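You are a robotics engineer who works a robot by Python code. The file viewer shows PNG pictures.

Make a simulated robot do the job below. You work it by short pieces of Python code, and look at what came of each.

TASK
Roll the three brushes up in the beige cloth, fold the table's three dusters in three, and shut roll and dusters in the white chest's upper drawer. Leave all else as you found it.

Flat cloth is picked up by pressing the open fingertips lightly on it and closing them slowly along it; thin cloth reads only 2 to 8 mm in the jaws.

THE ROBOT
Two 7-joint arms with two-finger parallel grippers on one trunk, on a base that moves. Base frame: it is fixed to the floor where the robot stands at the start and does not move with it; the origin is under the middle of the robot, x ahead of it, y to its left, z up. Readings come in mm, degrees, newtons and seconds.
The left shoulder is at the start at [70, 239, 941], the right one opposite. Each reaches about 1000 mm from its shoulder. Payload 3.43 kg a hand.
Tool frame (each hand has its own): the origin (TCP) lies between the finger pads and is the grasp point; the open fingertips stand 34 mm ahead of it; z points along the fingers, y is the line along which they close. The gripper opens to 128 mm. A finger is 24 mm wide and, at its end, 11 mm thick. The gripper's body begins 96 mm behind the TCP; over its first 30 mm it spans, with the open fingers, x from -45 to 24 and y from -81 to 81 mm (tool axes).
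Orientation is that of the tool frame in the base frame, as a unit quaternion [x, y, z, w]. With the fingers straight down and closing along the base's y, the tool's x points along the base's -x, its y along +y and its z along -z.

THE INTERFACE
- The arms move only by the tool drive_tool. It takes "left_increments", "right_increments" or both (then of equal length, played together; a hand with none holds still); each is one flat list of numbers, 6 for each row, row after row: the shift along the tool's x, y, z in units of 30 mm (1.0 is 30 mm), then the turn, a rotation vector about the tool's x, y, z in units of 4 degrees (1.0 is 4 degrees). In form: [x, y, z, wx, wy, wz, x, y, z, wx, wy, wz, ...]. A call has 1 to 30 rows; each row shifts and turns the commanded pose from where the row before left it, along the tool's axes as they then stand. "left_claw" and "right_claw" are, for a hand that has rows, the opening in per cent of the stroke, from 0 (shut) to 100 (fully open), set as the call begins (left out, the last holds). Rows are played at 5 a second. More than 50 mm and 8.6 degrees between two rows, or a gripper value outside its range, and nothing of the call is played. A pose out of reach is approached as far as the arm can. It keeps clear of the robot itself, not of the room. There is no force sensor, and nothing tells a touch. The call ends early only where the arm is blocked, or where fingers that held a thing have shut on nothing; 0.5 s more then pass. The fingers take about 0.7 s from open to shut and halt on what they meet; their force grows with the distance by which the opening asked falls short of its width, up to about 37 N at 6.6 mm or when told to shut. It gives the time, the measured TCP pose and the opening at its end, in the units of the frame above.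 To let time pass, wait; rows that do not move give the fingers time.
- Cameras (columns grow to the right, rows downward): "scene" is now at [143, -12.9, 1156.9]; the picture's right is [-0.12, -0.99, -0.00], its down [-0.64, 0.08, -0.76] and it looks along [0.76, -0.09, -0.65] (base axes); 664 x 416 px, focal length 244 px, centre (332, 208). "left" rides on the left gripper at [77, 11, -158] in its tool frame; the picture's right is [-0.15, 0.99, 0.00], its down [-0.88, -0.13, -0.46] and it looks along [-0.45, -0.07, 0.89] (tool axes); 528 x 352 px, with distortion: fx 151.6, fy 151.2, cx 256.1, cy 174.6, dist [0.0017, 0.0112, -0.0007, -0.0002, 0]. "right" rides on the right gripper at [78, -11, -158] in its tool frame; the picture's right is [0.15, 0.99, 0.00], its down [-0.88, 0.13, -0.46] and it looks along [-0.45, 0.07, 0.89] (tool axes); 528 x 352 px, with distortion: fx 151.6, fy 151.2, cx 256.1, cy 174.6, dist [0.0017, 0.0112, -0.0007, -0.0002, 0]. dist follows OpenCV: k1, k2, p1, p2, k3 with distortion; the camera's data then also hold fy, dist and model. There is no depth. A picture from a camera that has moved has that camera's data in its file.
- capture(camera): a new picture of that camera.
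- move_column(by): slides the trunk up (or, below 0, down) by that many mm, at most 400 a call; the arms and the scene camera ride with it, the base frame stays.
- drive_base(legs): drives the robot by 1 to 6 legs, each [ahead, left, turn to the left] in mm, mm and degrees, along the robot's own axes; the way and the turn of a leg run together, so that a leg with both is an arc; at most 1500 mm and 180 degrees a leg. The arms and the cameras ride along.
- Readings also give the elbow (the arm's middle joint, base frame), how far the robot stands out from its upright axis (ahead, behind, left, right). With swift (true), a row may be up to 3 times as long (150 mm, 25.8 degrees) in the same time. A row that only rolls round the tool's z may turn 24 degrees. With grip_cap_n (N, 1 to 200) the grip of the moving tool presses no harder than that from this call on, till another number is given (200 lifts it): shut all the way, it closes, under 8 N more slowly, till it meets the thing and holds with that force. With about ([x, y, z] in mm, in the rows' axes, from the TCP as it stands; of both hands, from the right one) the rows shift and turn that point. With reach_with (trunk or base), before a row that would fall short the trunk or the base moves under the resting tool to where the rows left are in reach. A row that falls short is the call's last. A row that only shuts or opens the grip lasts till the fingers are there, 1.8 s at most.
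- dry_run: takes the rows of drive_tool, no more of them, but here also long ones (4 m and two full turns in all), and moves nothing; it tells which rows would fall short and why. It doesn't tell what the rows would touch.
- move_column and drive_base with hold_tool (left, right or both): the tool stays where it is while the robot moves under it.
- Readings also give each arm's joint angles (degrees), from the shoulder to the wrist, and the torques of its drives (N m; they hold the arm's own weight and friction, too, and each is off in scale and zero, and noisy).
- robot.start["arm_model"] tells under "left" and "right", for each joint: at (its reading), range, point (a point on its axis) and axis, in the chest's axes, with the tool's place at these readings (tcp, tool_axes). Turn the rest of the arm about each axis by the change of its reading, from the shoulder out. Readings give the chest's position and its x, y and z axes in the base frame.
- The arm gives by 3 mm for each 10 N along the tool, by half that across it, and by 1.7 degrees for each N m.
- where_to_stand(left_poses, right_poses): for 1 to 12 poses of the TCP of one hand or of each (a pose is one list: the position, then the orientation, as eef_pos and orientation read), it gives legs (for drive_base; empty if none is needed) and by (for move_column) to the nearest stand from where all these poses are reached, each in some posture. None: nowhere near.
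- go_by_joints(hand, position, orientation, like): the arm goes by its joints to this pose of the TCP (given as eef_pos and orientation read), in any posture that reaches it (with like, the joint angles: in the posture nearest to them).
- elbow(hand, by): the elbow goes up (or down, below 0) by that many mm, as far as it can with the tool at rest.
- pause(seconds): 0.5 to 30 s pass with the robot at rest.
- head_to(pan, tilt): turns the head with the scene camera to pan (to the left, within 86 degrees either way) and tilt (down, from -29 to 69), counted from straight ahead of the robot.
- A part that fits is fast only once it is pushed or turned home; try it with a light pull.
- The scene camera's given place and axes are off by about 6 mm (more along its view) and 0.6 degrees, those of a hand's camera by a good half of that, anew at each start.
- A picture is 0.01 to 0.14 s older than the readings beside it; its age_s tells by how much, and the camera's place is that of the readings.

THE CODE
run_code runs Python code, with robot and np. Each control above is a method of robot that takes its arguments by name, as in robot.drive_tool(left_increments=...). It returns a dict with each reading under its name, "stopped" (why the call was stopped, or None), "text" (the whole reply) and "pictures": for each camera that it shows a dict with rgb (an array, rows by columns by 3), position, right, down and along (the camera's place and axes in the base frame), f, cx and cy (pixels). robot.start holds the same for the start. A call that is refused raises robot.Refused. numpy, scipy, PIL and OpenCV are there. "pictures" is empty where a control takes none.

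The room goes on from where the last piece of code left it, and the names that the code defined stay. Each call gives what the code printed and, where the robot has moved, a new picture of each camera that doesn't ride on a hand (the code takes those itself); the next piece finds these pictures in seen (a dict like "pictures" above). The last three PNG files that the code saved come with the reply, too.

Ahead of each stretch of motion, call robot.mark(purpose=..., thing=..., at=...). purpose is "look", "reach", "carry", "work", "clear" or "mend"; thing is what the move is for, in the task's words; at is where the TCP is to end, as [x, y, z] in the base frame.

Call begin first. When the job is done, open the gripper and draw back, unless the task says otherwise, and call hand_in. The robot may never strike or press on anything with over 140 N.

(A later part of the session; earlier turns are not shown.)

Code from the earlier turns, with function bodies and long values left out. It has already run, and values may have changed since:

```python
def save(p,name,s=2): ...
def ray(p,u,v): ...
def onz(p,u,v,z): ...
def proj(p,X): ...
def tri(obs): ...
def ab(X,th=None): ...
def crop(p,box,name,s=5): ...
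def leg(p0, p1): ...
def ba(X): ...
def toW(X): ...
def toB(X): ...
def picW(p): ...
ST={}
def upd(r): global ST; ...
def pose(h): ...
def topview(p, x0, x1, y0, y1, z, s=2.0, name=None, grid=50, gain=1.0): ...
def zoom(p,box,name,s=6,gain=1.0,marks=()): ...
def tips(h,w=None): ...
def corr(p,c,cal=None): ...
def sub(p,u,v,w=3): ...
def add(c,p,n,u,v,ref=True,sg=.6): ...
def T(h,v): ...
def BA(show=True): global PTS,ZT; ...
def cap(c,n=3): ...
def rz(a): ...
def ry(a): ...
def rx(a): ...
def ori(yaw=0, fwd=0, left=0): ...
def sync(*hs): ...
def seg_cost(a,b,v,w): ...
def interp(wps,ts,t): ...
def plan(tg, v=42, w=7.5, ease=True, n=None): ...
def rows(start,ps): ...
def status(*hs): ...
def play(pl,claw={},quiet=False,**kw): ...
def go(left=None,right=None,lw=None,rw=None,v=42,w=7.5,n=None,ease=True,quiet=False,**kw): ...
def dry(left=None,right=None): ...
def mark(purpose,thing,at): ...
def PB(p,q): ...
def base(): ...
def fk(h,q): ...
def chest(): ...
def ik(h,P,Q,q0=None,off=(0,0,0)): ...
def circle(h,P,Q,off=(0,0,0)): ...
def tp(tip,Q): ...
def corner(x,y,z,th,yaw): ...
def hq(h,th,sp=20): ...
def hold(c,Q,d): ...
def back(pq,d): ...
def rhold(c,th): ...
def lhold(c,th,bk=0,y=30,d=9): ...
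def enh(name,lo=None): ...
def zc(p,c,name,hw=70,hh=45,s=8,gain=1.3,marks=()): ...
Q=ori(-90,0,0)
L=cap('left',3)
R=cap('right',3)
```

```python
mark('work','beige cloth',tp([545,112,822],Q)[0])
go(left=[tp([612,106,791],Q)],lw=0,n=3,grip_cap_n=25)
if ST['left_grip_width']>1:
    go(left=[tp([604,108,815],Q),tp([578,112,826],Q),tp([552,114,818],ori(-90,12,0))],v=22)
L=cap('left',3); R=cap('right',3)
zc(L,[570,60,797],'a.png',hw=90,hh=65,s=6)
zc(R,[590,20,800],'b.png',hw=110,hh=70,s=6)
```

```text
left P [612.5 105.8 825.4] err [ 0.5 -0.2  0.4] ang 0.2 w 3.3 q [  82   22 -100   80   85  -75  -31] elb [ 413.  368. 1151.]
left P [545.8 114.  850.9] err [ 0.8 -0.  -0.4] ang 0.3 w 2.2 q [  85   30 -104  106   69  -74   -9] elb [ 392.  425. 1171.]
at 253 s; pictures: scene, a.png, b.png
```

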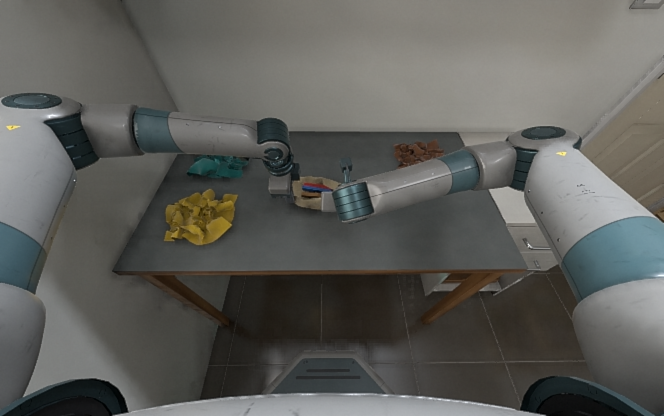

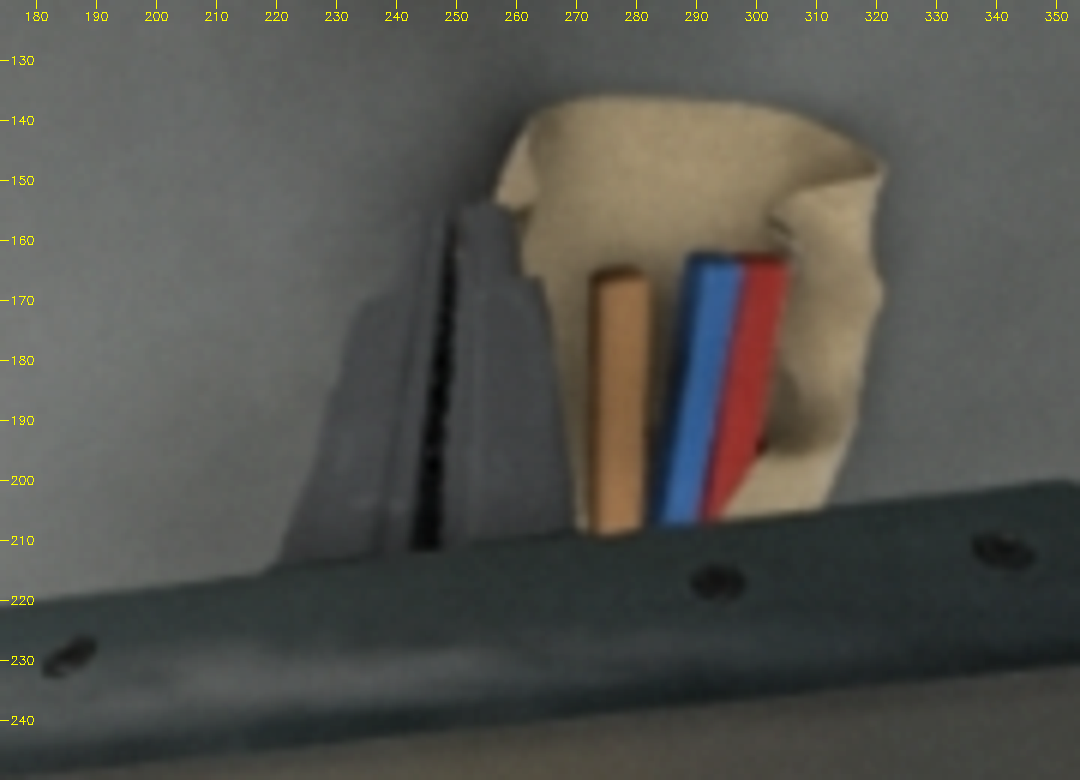

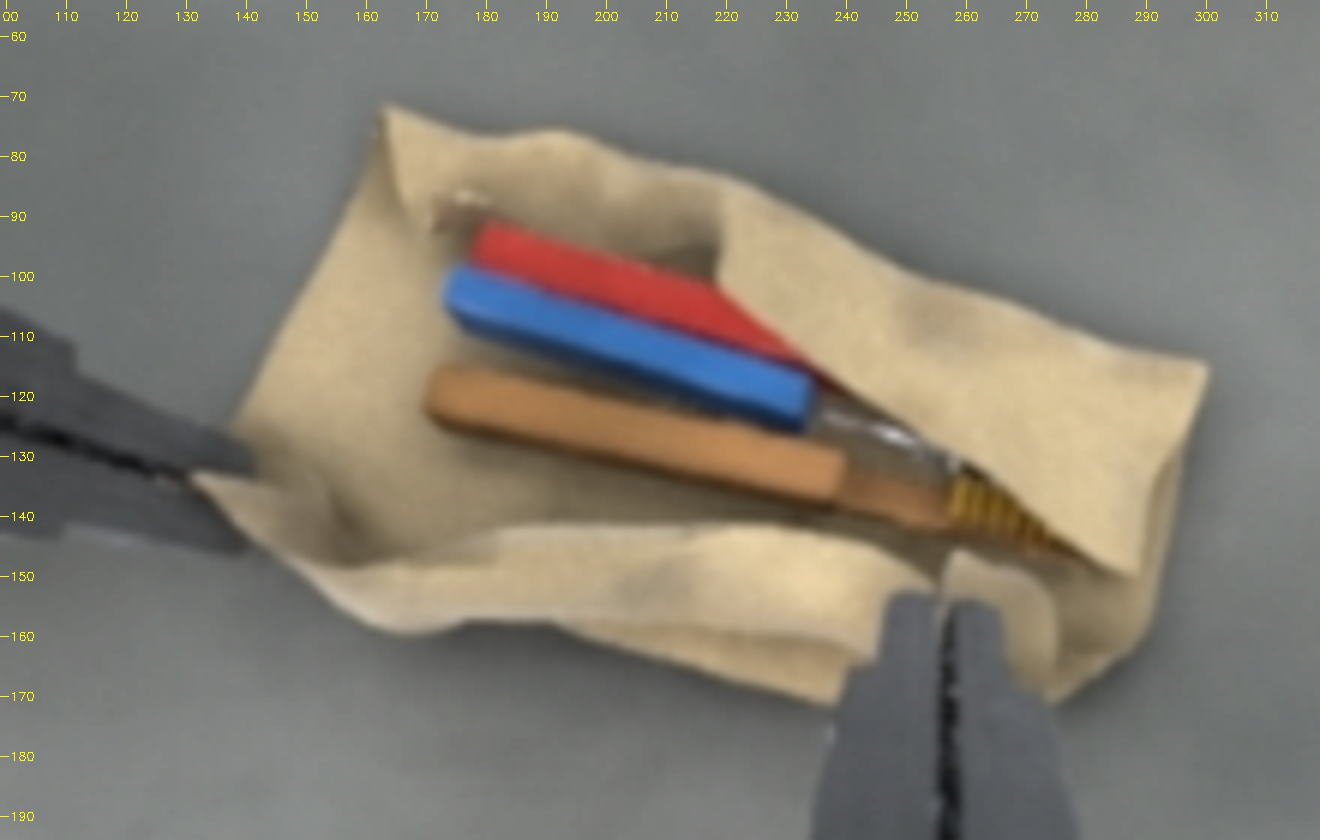

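```python
mark('work','beige cloth',tp([512,120,788],ori(-90,20,0))[0])
go(left=[tp([528,118,806],ori(-90,18,0)),tp([512,120,788],ori(-90,20,0))],right=[corner(515,-51,803,56,178),corner(507,-50,786,70,178)],v=18)
L=cap('left',3); R=cap('right',3)
zc(L,[550,60,787],'a.png',hw=90,hh=65,s=6)
zc(R,[570,20,790],'b.png',hw=130,hh=70,s=5)
```

```text
left P [502.5 119.5 822.9] err [ 2.2 -0.5  3. ] ang 1.0 w 2.4 q [  81   33 -107  118   50  -76    5] elb [ 380.  443. 1142.]
right P [478.8 -50.2 809.8] err [-0.3 -0.2  0.9] ang 0.1 w 1.9 q [  65   17 -123  120  -14 -108  -60] elb [ 376. -339. 1018.]
at 255 s; pictures: scene, a.png, b.png
```

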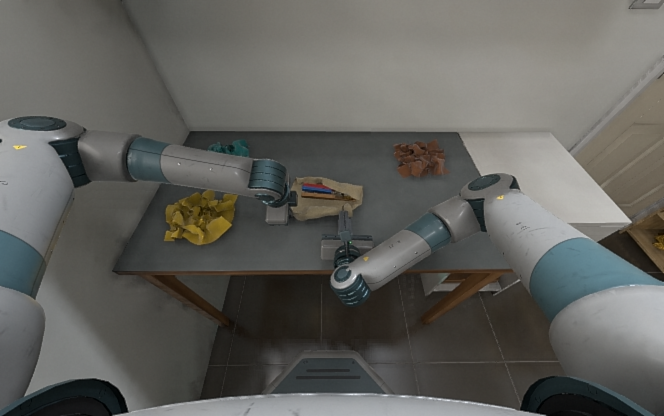

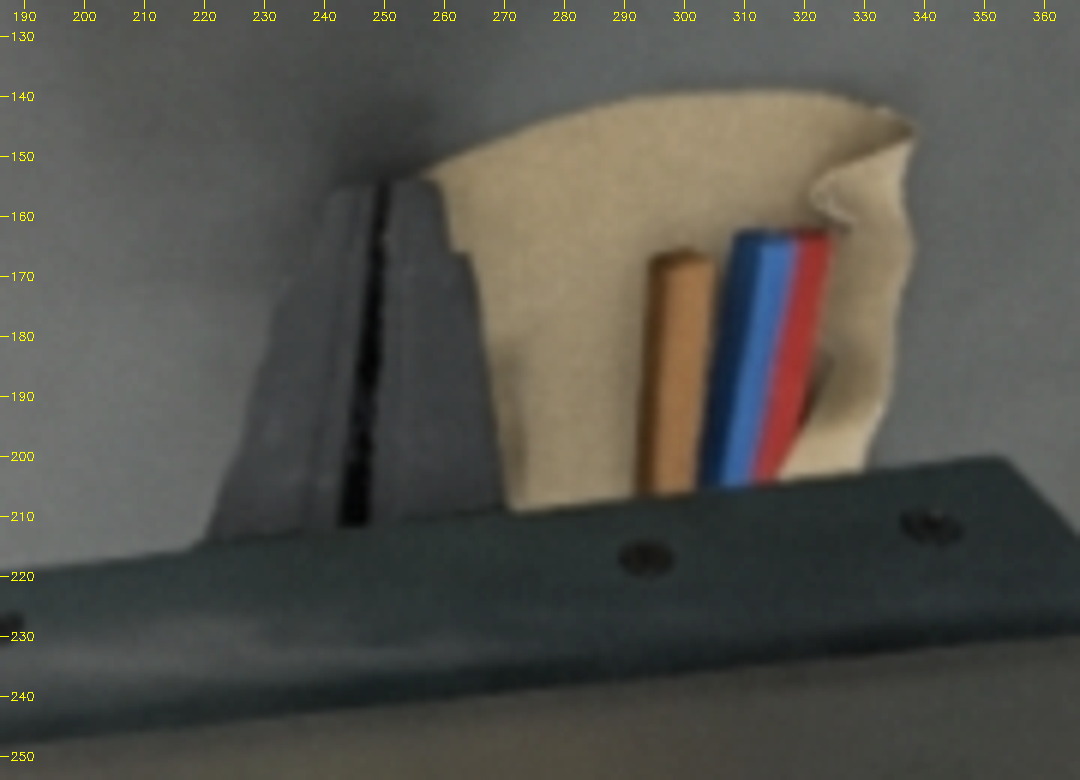

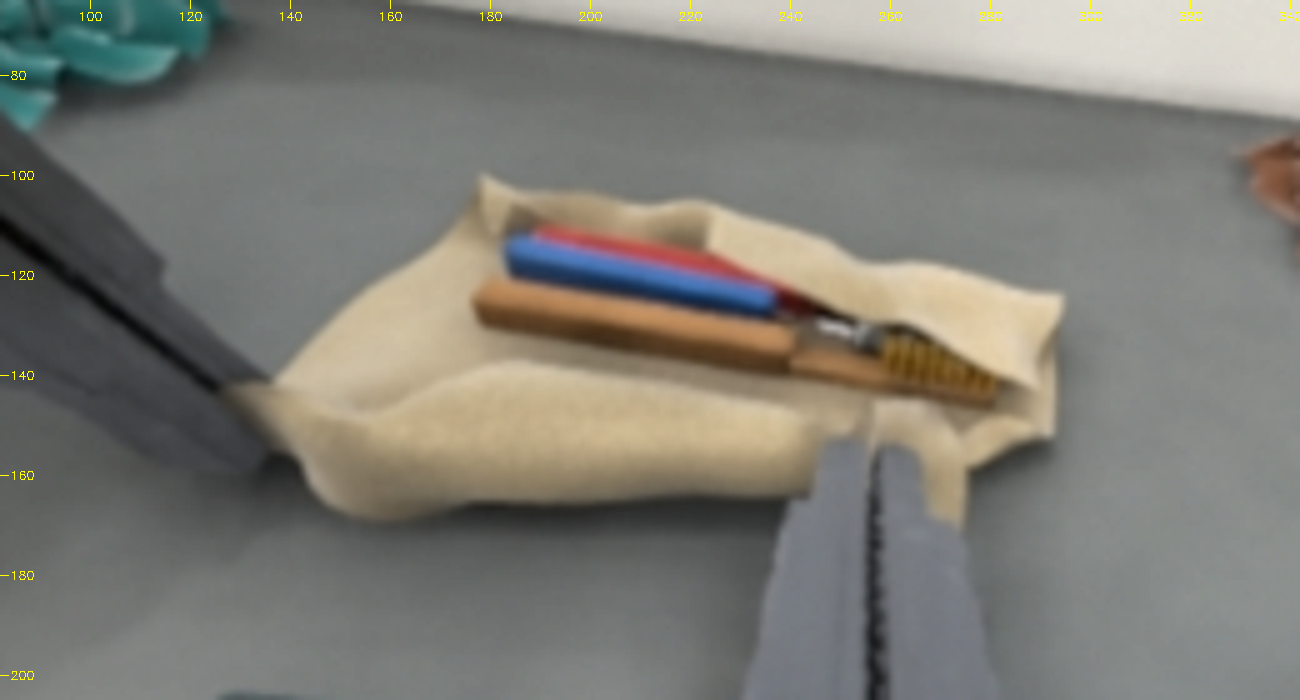

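```python
mark('clear','beige cloth',tp([500,120,830],ori(-90,15,0))[0])
go(left=[tp([500,120,790],ori(-90,20,0))],right=[corner(500,-50,787,70,178)],lw=28,rw=30,n=2,quiet=True)
go(left=[tp([496,124,835],ori(-90,15,0))],right=[corner(455,-56,812,62,178)],v=25,quiet=True)
mark('reach','beige cloth',tp([660,72,830],ori(-90,0,0))[0])
go(left=[tp([655,75,835],ori(-90,0,0))],right=[corner(440,-70,830,55,178)],lw=34,rw=52)
L=cap('left',3); R=cap('right',3)
zc(L,[600,60,787],'a.png',hw=100,hh=65,s=6)
zc(R,[560,10,790],'b.png',hw=120,hh=70,s=5)
topview(R,420,720,-170,170,783,s=3,name='c.png',gain=1.0);None
```

```text
left P [655.5  74.2 869.1] err [ 0.5 -0.8  0.1] ang 0.1 w 34.4 q [ 85  16 -99  68  89 -79 -37] elb [ 428.  321. 1173.]
right P [419.  -70.2 859.8] err [-0.  -0.2  0.5] ang 0.2 w 52.0 q [  64   22 -111  137    1 -113  -69] elb [ 368. -374. 1024.]
at 259 s; pictures: scene, a.png, b.png, c.png
```

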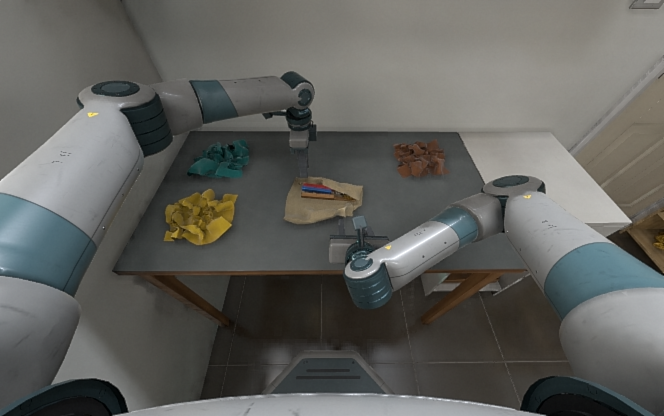

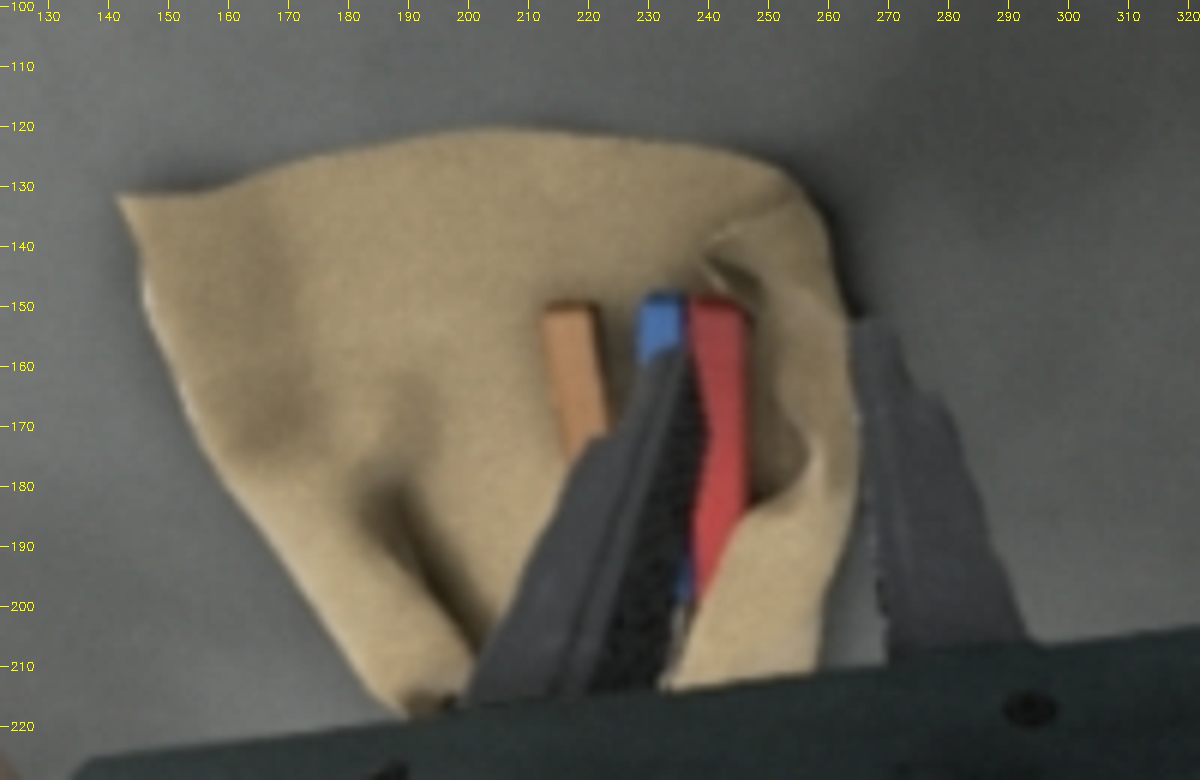

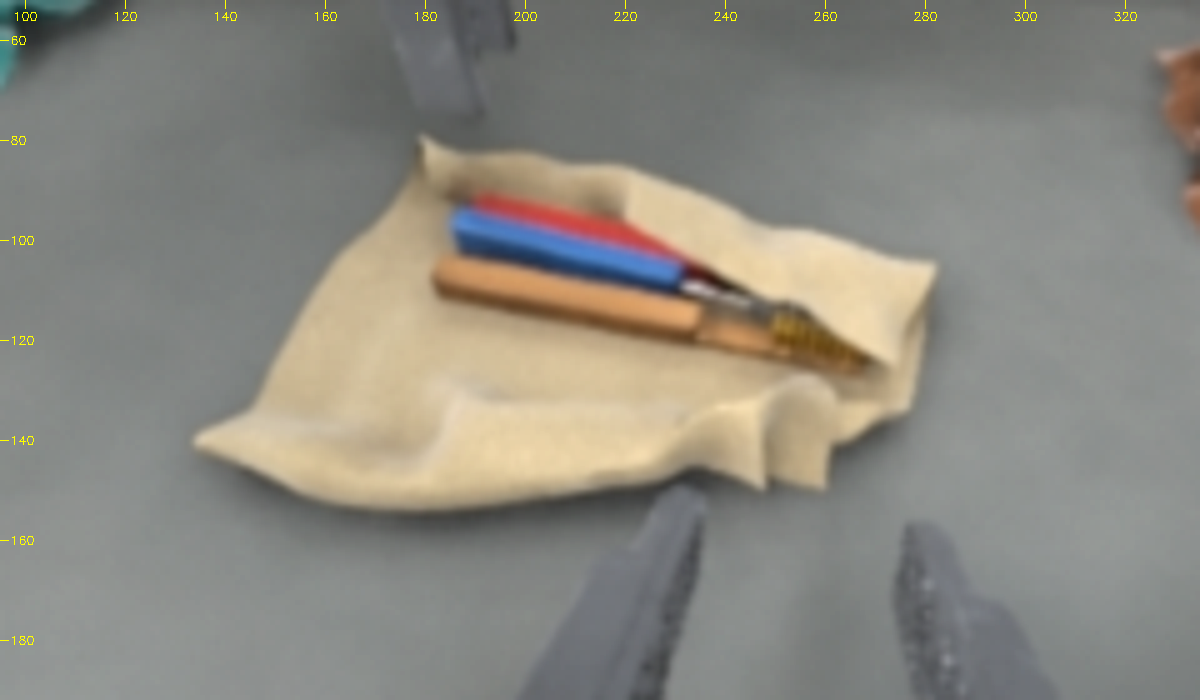

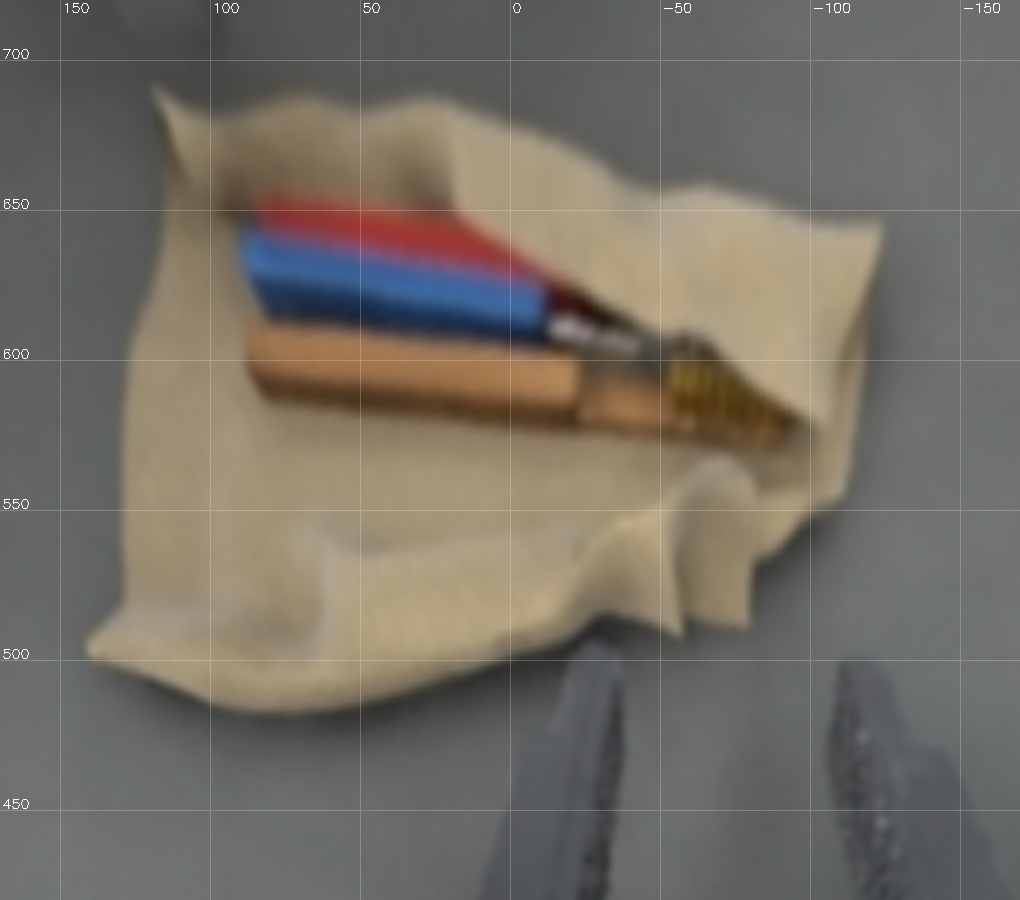

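```python
for nm,l,r in [('red end far',(245,148.5),(191,91)),('blue end near',(229,149),(185.5,94.5)),('wood end near',(212.5,150),(181.5,104.5)),('kink',(246,183),(220,95.5)),('far fold left',(255,131),(179,79)),('near-left tip',(141.5,131),(133.5,140))]:
    print(nm,tri([(L,*l),(R,*r)]))
topview(L,460,720,-20,170,793,s=4,name='a.png',gain=1.3);zoom(L,(215,115,285,215),'b.png',10,1.4)
```

```text
red end far (array([644.7,  80.7, 787.9]), [array([0.8, 1. ]), array([-0.9,  0.3])])
blue end near (array([620.7,  84.8, 795.2]), [array([1.4, 1.6]), array([-1.6,  0.5])])
wood end near (array([593.2,  86.3, 792.5]), [array([1.6, 1.6]), array([-1.8,  0.5])])
kink (array([635.3,  16.6, 791.9]), [array([0.9, 1.3]), array([-1.1,  0.7])])
far fold left (array([665.7, 108.5, 797.7]), [array([0.8, 1. ]), array([-0.8,  0.2])])
near-left tip (array([494.7, 133.5, 793.8]), [array([1. , 0.6]), array([-1.1,  0.1])])
at 259 s; pictures: a.png, b.png
```

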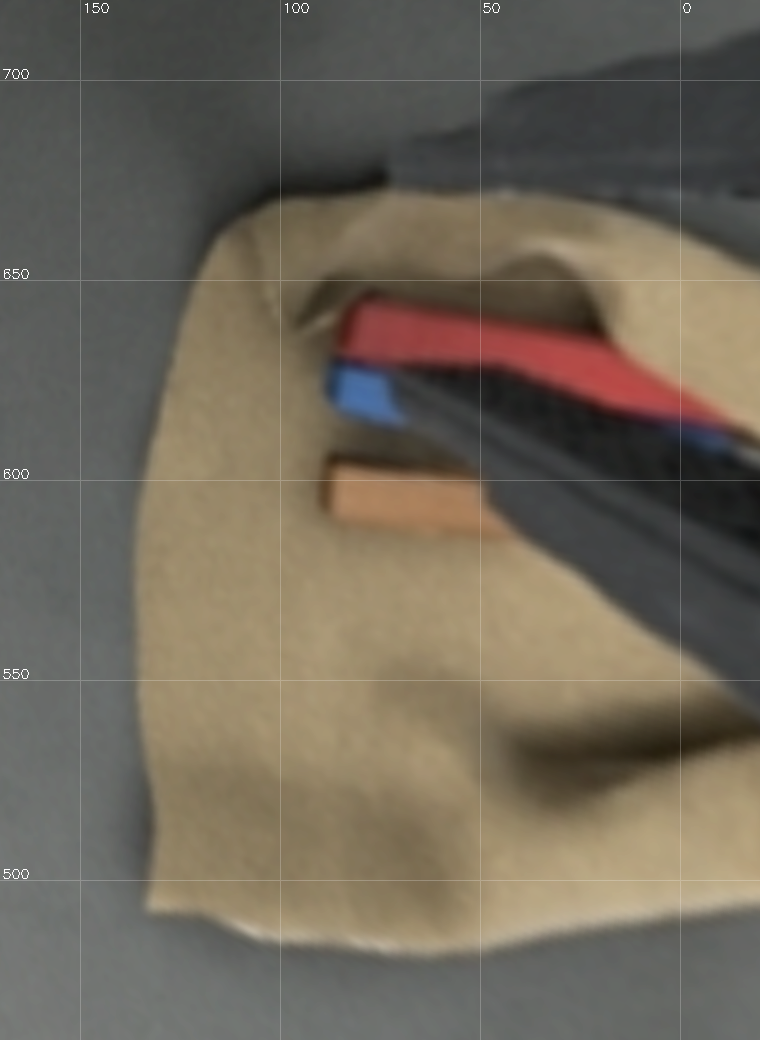

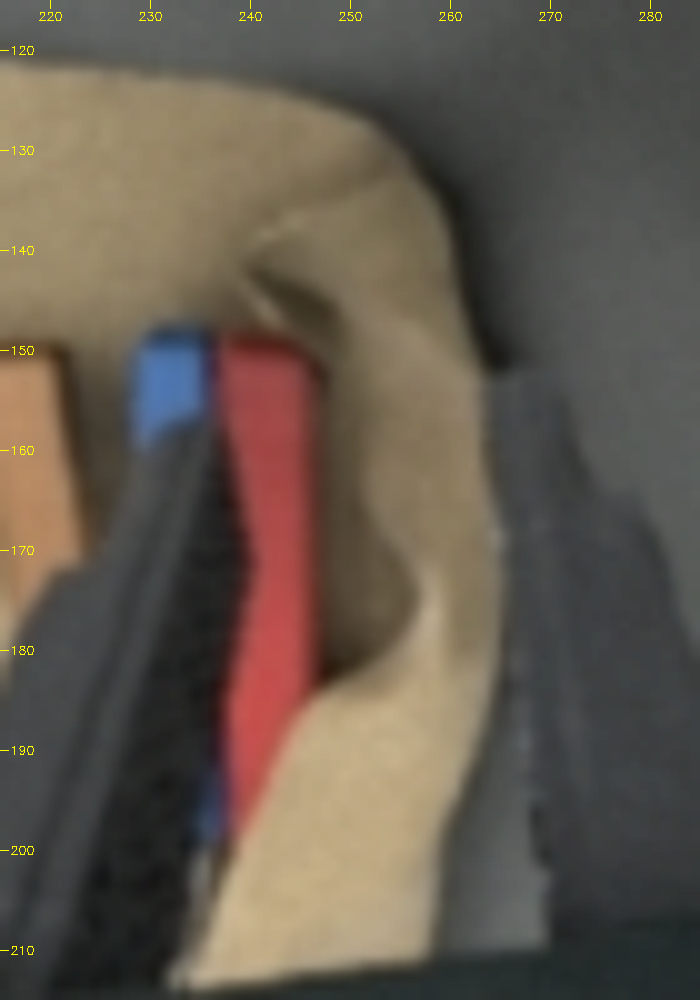

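```python
Q=ori(-90,0,0)
mark('reach','beige cloth',tp([659,97,786],Q)[0])
go(left=[tp([659,97,812],Q),tp([659,97,786],Q)],lw=41,v=30)
mark('work','beige cloth',tp([632,104,822],Q)[0])
go(left=[tp([657,97,787],Q)],lw=0,n=3,grip_cap_n=25)
if ST['left_grip_width']>1:
    go(left=[tp([654,102,808],Q),tp([640,106,820],Q),tp([628,108,818],Q)],v=18)
L=cap('left',3); R=cap('right',3)
zc(L,[630,60,797],'a.png',hw=70,hh=55,s=8)
zc(R,[620,20,790],'b.png',hw=80,hh=50,s=8)
```

```text
left P [659.5  96.7 819.8] err [ 0.5 -0.3 -0.2] ang 0.2 w 41.4 q [ 81  17 -99  66  87 -76 -40] elb [ 423.  327. 1142.]
left P [658.   96.8 820.5] err [ 1.  -0.2 -0.5] ang 0.1 w 2.5 q [  82   17 -100   66   88  -75  -39] elb [ 423.  329. 1146.]
left P [628.5 107.8 851.9] err [ 0.5 -0.2 -0.1] ang 0.1 w 2.5 q [ 84  22 -99  77  87 -78 -33] elb [ 416.  364. 1165.]
at 265 s; pictures: scene, a.png, b.png
```

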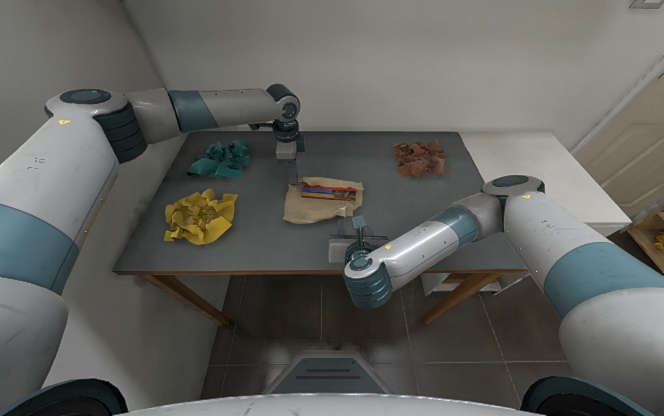

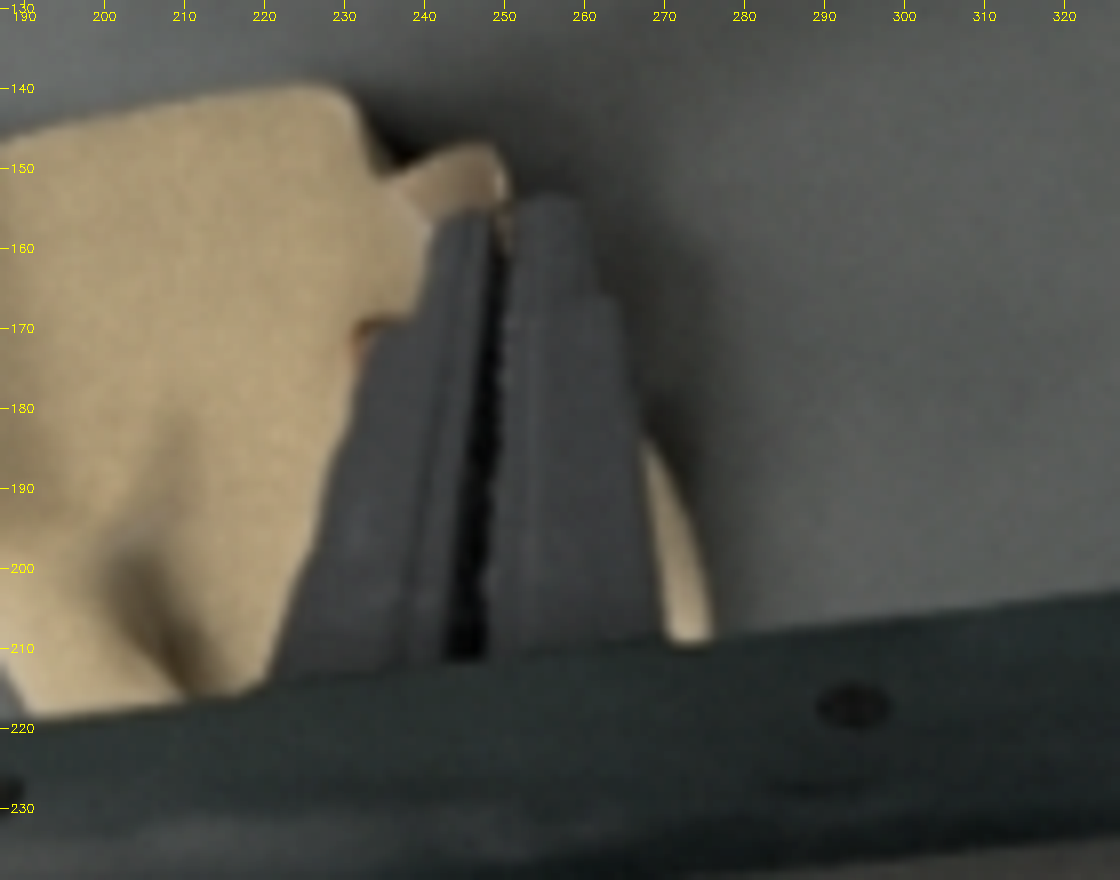

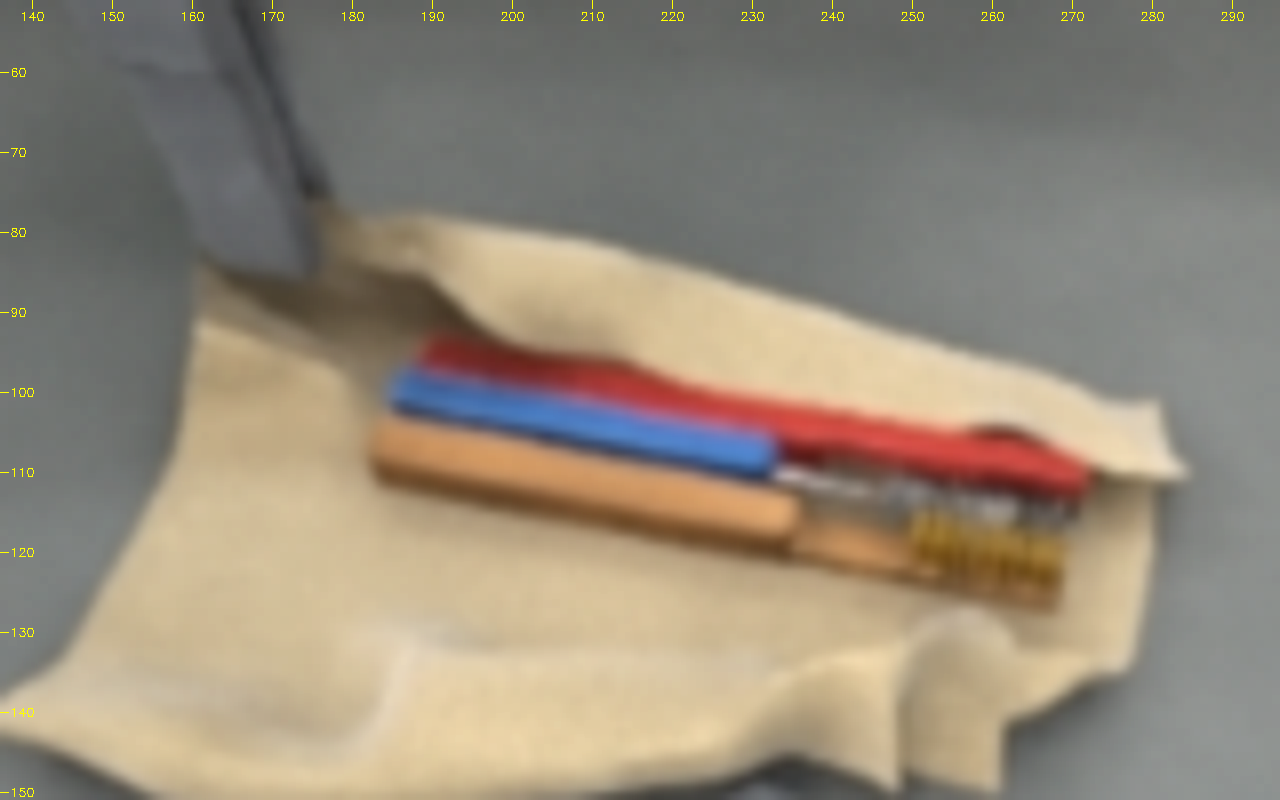

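```python
QR=ori(90,0,0)
print(onz(R,284,110,795),onz(R,280.5,101.5,798),onz(R,271.5,110,795))
mark('reach','beige cloth',tp([636,-108,830],QR)[0])
Rp=R
go(right=[tp([540,-100,850],ori(135,25,0)),tp([634,-108,830],QR)],rw=44,w=8.4)
L=cap('left',3); R=cap('right',3)
zc(R,[620,-70,797],'a.png',hw=70,hh=55,s=8)
topview(R,540,720,-170,30,795,s=4.5,name='b.png',gain=1.1);None
```

```text
[ 612.8 -123.1  795. ] [ 634.7 -115.2  798. ] [608.2 -96.5 795. ]
right P [ 633.6 -106.7  863.8] err [-0.4  1.3 -0.2] ang 0.5 w 43.6 q [  65   17  -62   75   61 -102  -41] elb [ 391. -339. 1048.]
at 268 s; pictures: scene, a.png, b.png
```

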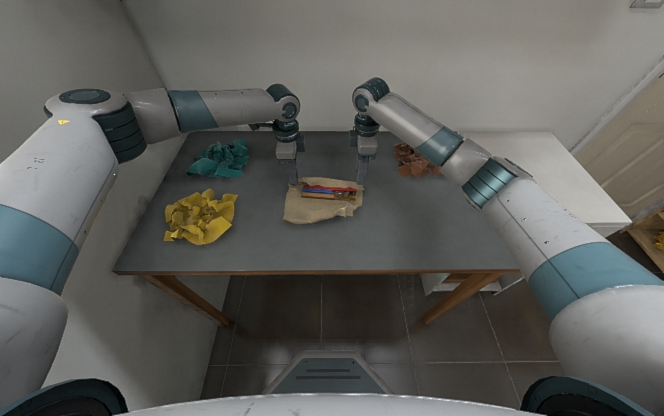

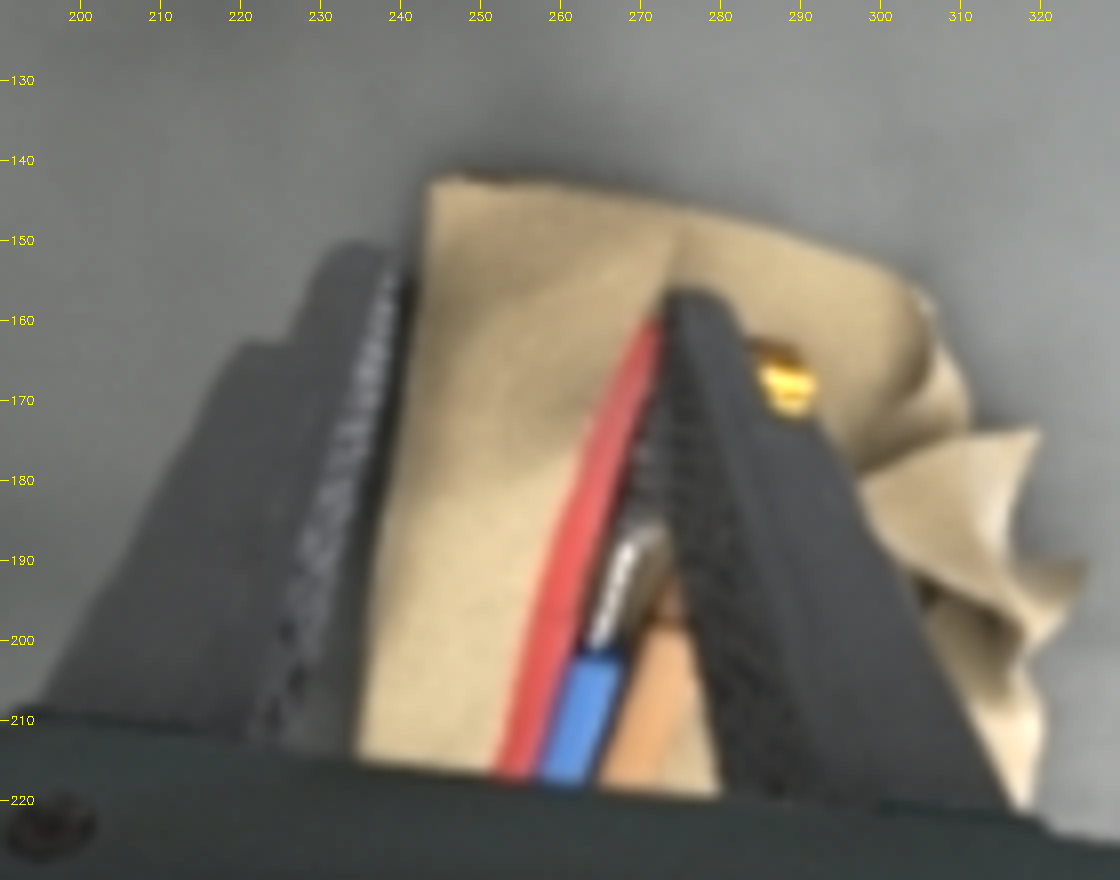

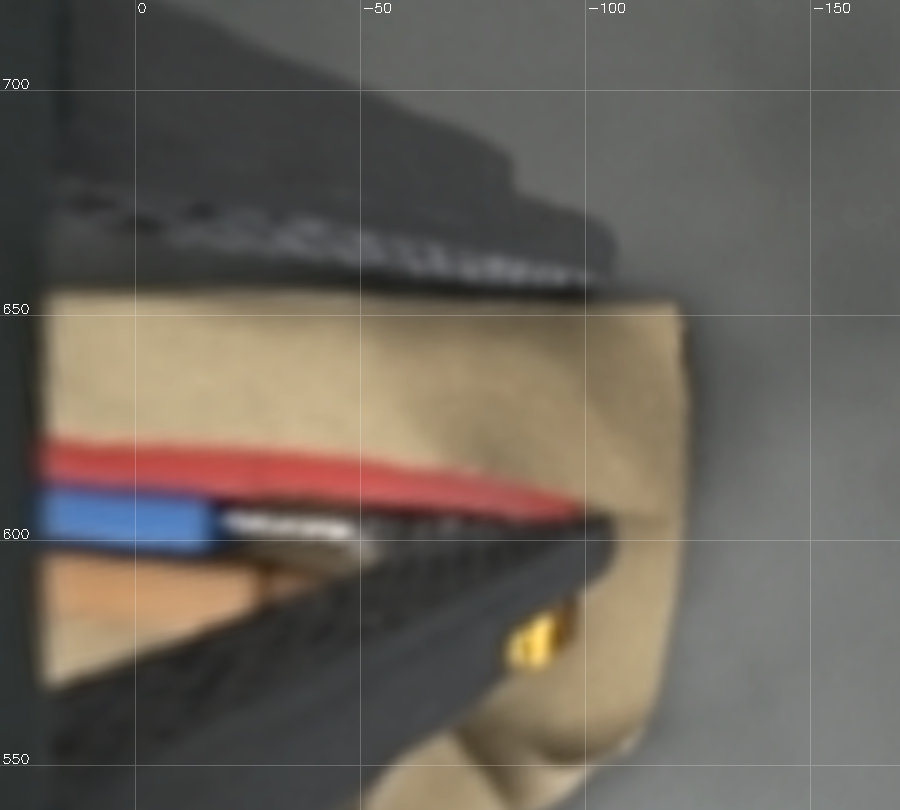

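```python
mark('reach','beige cloth',tp([643,-113,787],QR)[0])
go(right=[tp([643,-113,808],QR),tp([643,-113,786],QR)],rw=35,v=25)
mark('work','beige cloth',tp([600,-114,803],QR)[0])
go(right=[tp([641,-113,787],QR)],rw=0,n=3,grip_cap_n=25)
if ST['right_grip_width']>1:
    go(right=[tp([636,-114,806],QR),tp([618,-115,813],QR),tp([602,-115,808],QR)],left=[tp([626,108,816],Q),tp([620,108,813],Q),tp([612,108,808],Q)],v=14)
L=cap('left',3); R=cap('right',3); S=cap('scene',3)
save(L,'a.png');save(R,'b.png')
zc(S,[590,0,790],'c.png',hw=55,hh=36,s=10)
```

```text
right P [ 643.  -111.4  819.8] err [ 0.   1.6 -0.2] ang 0.5 w 34.6 q [ 63  16 -63  70  59 -98 -44] elb [ 385. -332. 1032.]
right P [ 641.4 -111.2  820.9] err [ 0.4  1.8 -0.1] ang 0.4 w 1.9 q [ 63  16 -63  71  58 -98 -44] elb [ 385. -333. 1032.]
left P [612.5 107.4 842.1] err [ 0.5 -0.6  0.1] ang 0.1 w 2.5 q [  84   23 -101   81   86  -76  -31] elb [ 414.  372. 1164.]
right P [ 602.1 -114.4  842.1] err [0.1 0.6 0.1] ang 0.4 w 1.9 q [  61   20  -62   83   60 -103  -38] elb [ 374. -360. 1025.]
at 273 s; pictures: scene, a.png, b.png, c.png
```

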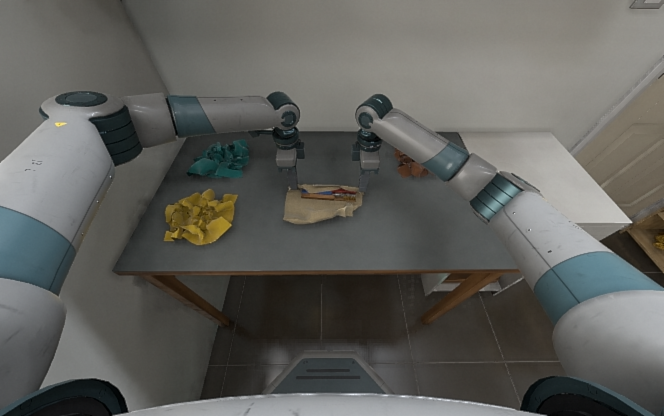

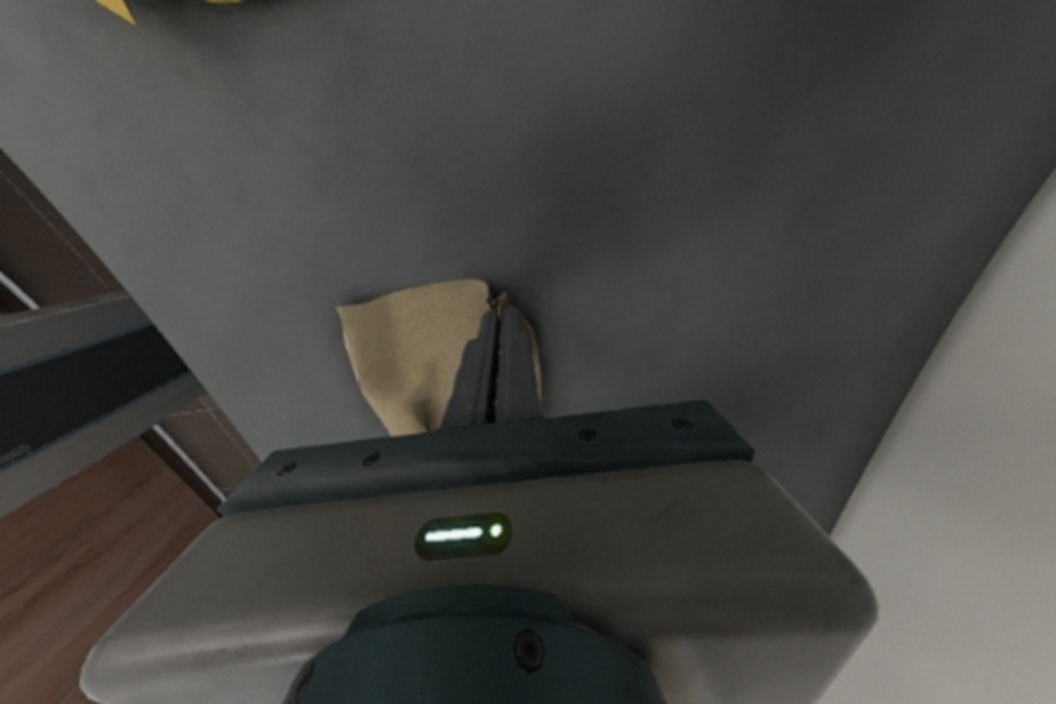

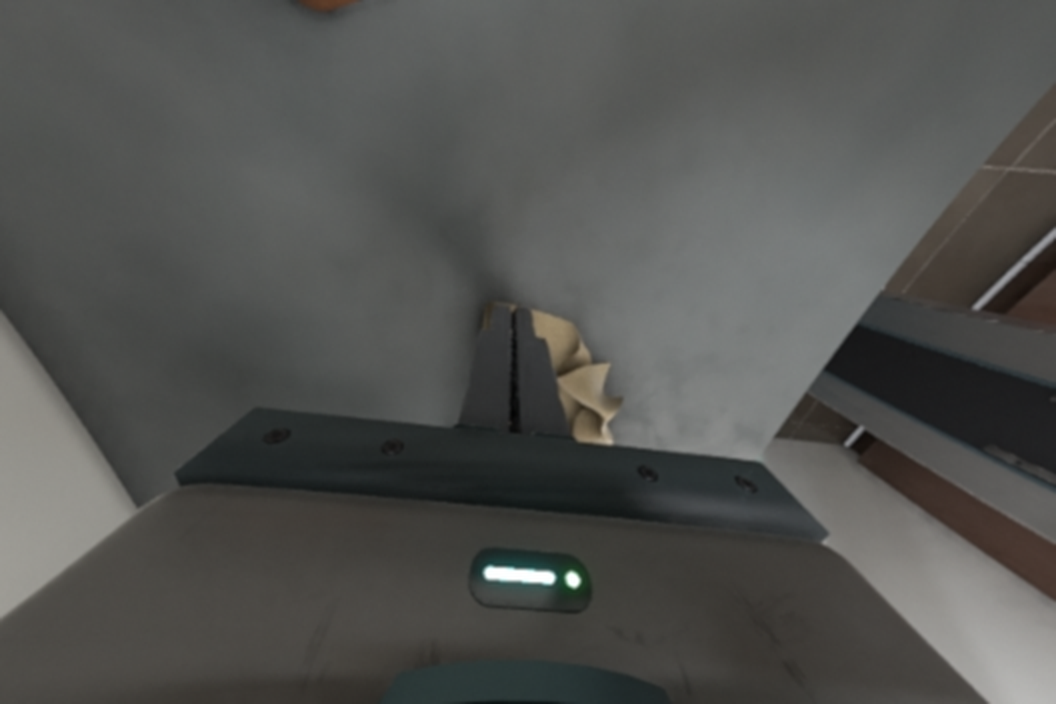

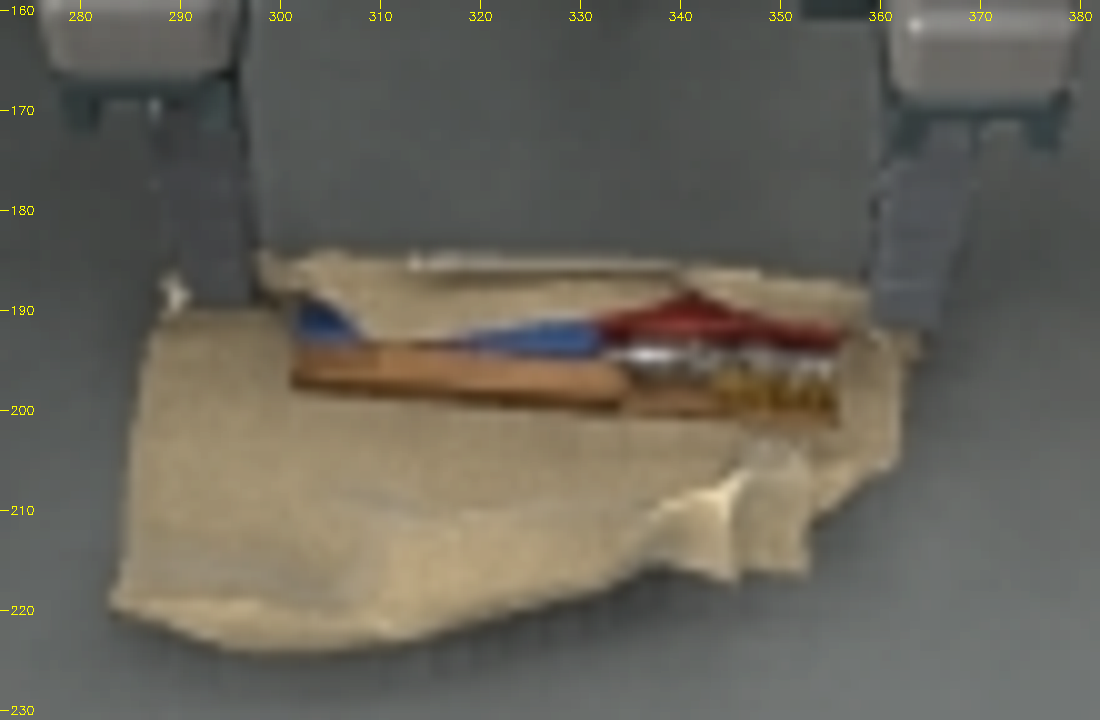

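```python
mark('work','beige cloth',tp([590,-115,805],QR)[0])
go(right=[tp([590,-115,806],QR)],left=[tp([600,108,807],Q)],n=2,quiet=True)
mark('clear','beige cloth',tp([560,-112,845],QR)[0])
go(lw=14,rw=14,n=1,quiet=True)
go(left=[tp([589,108,810],Q),tp([584,108,826],Q),tp([570,108,850],Q)],right=[tp([579,-115,809],QR),tp([574,-115,826],QR),tp([560,-112,850],QR)],v=22)
L=cap('left',3); R=cap('right',3); S=cap('scene',3)
zc(L,[580,60,797],'a.png',hw=80,hh=55,s=7);zc(R,[580,-70,797],'b.png',hw=80,hh=55,s=7)
zc(S,[580,0,790],'c.png',hw=55,hh=36,s=10)
```

```text
left P [570.4 108.4 883.6] err [ 0.4  0.4 -0.4] ang 0.1 w 13.5 q [  87   27 -100   93   87  -79  -23] elb [ 405.  399. 1188.]
right P [ 559.9 -110.6  883.8] err [-0.1  1.4 -0.2] ang 0.4 w 13.9 q [  68   25  -70   94   70 -102  -27] elb [ 381. -393. 1069.]
at 276 s; pictures: scene, a.png, b.png, c.png
```

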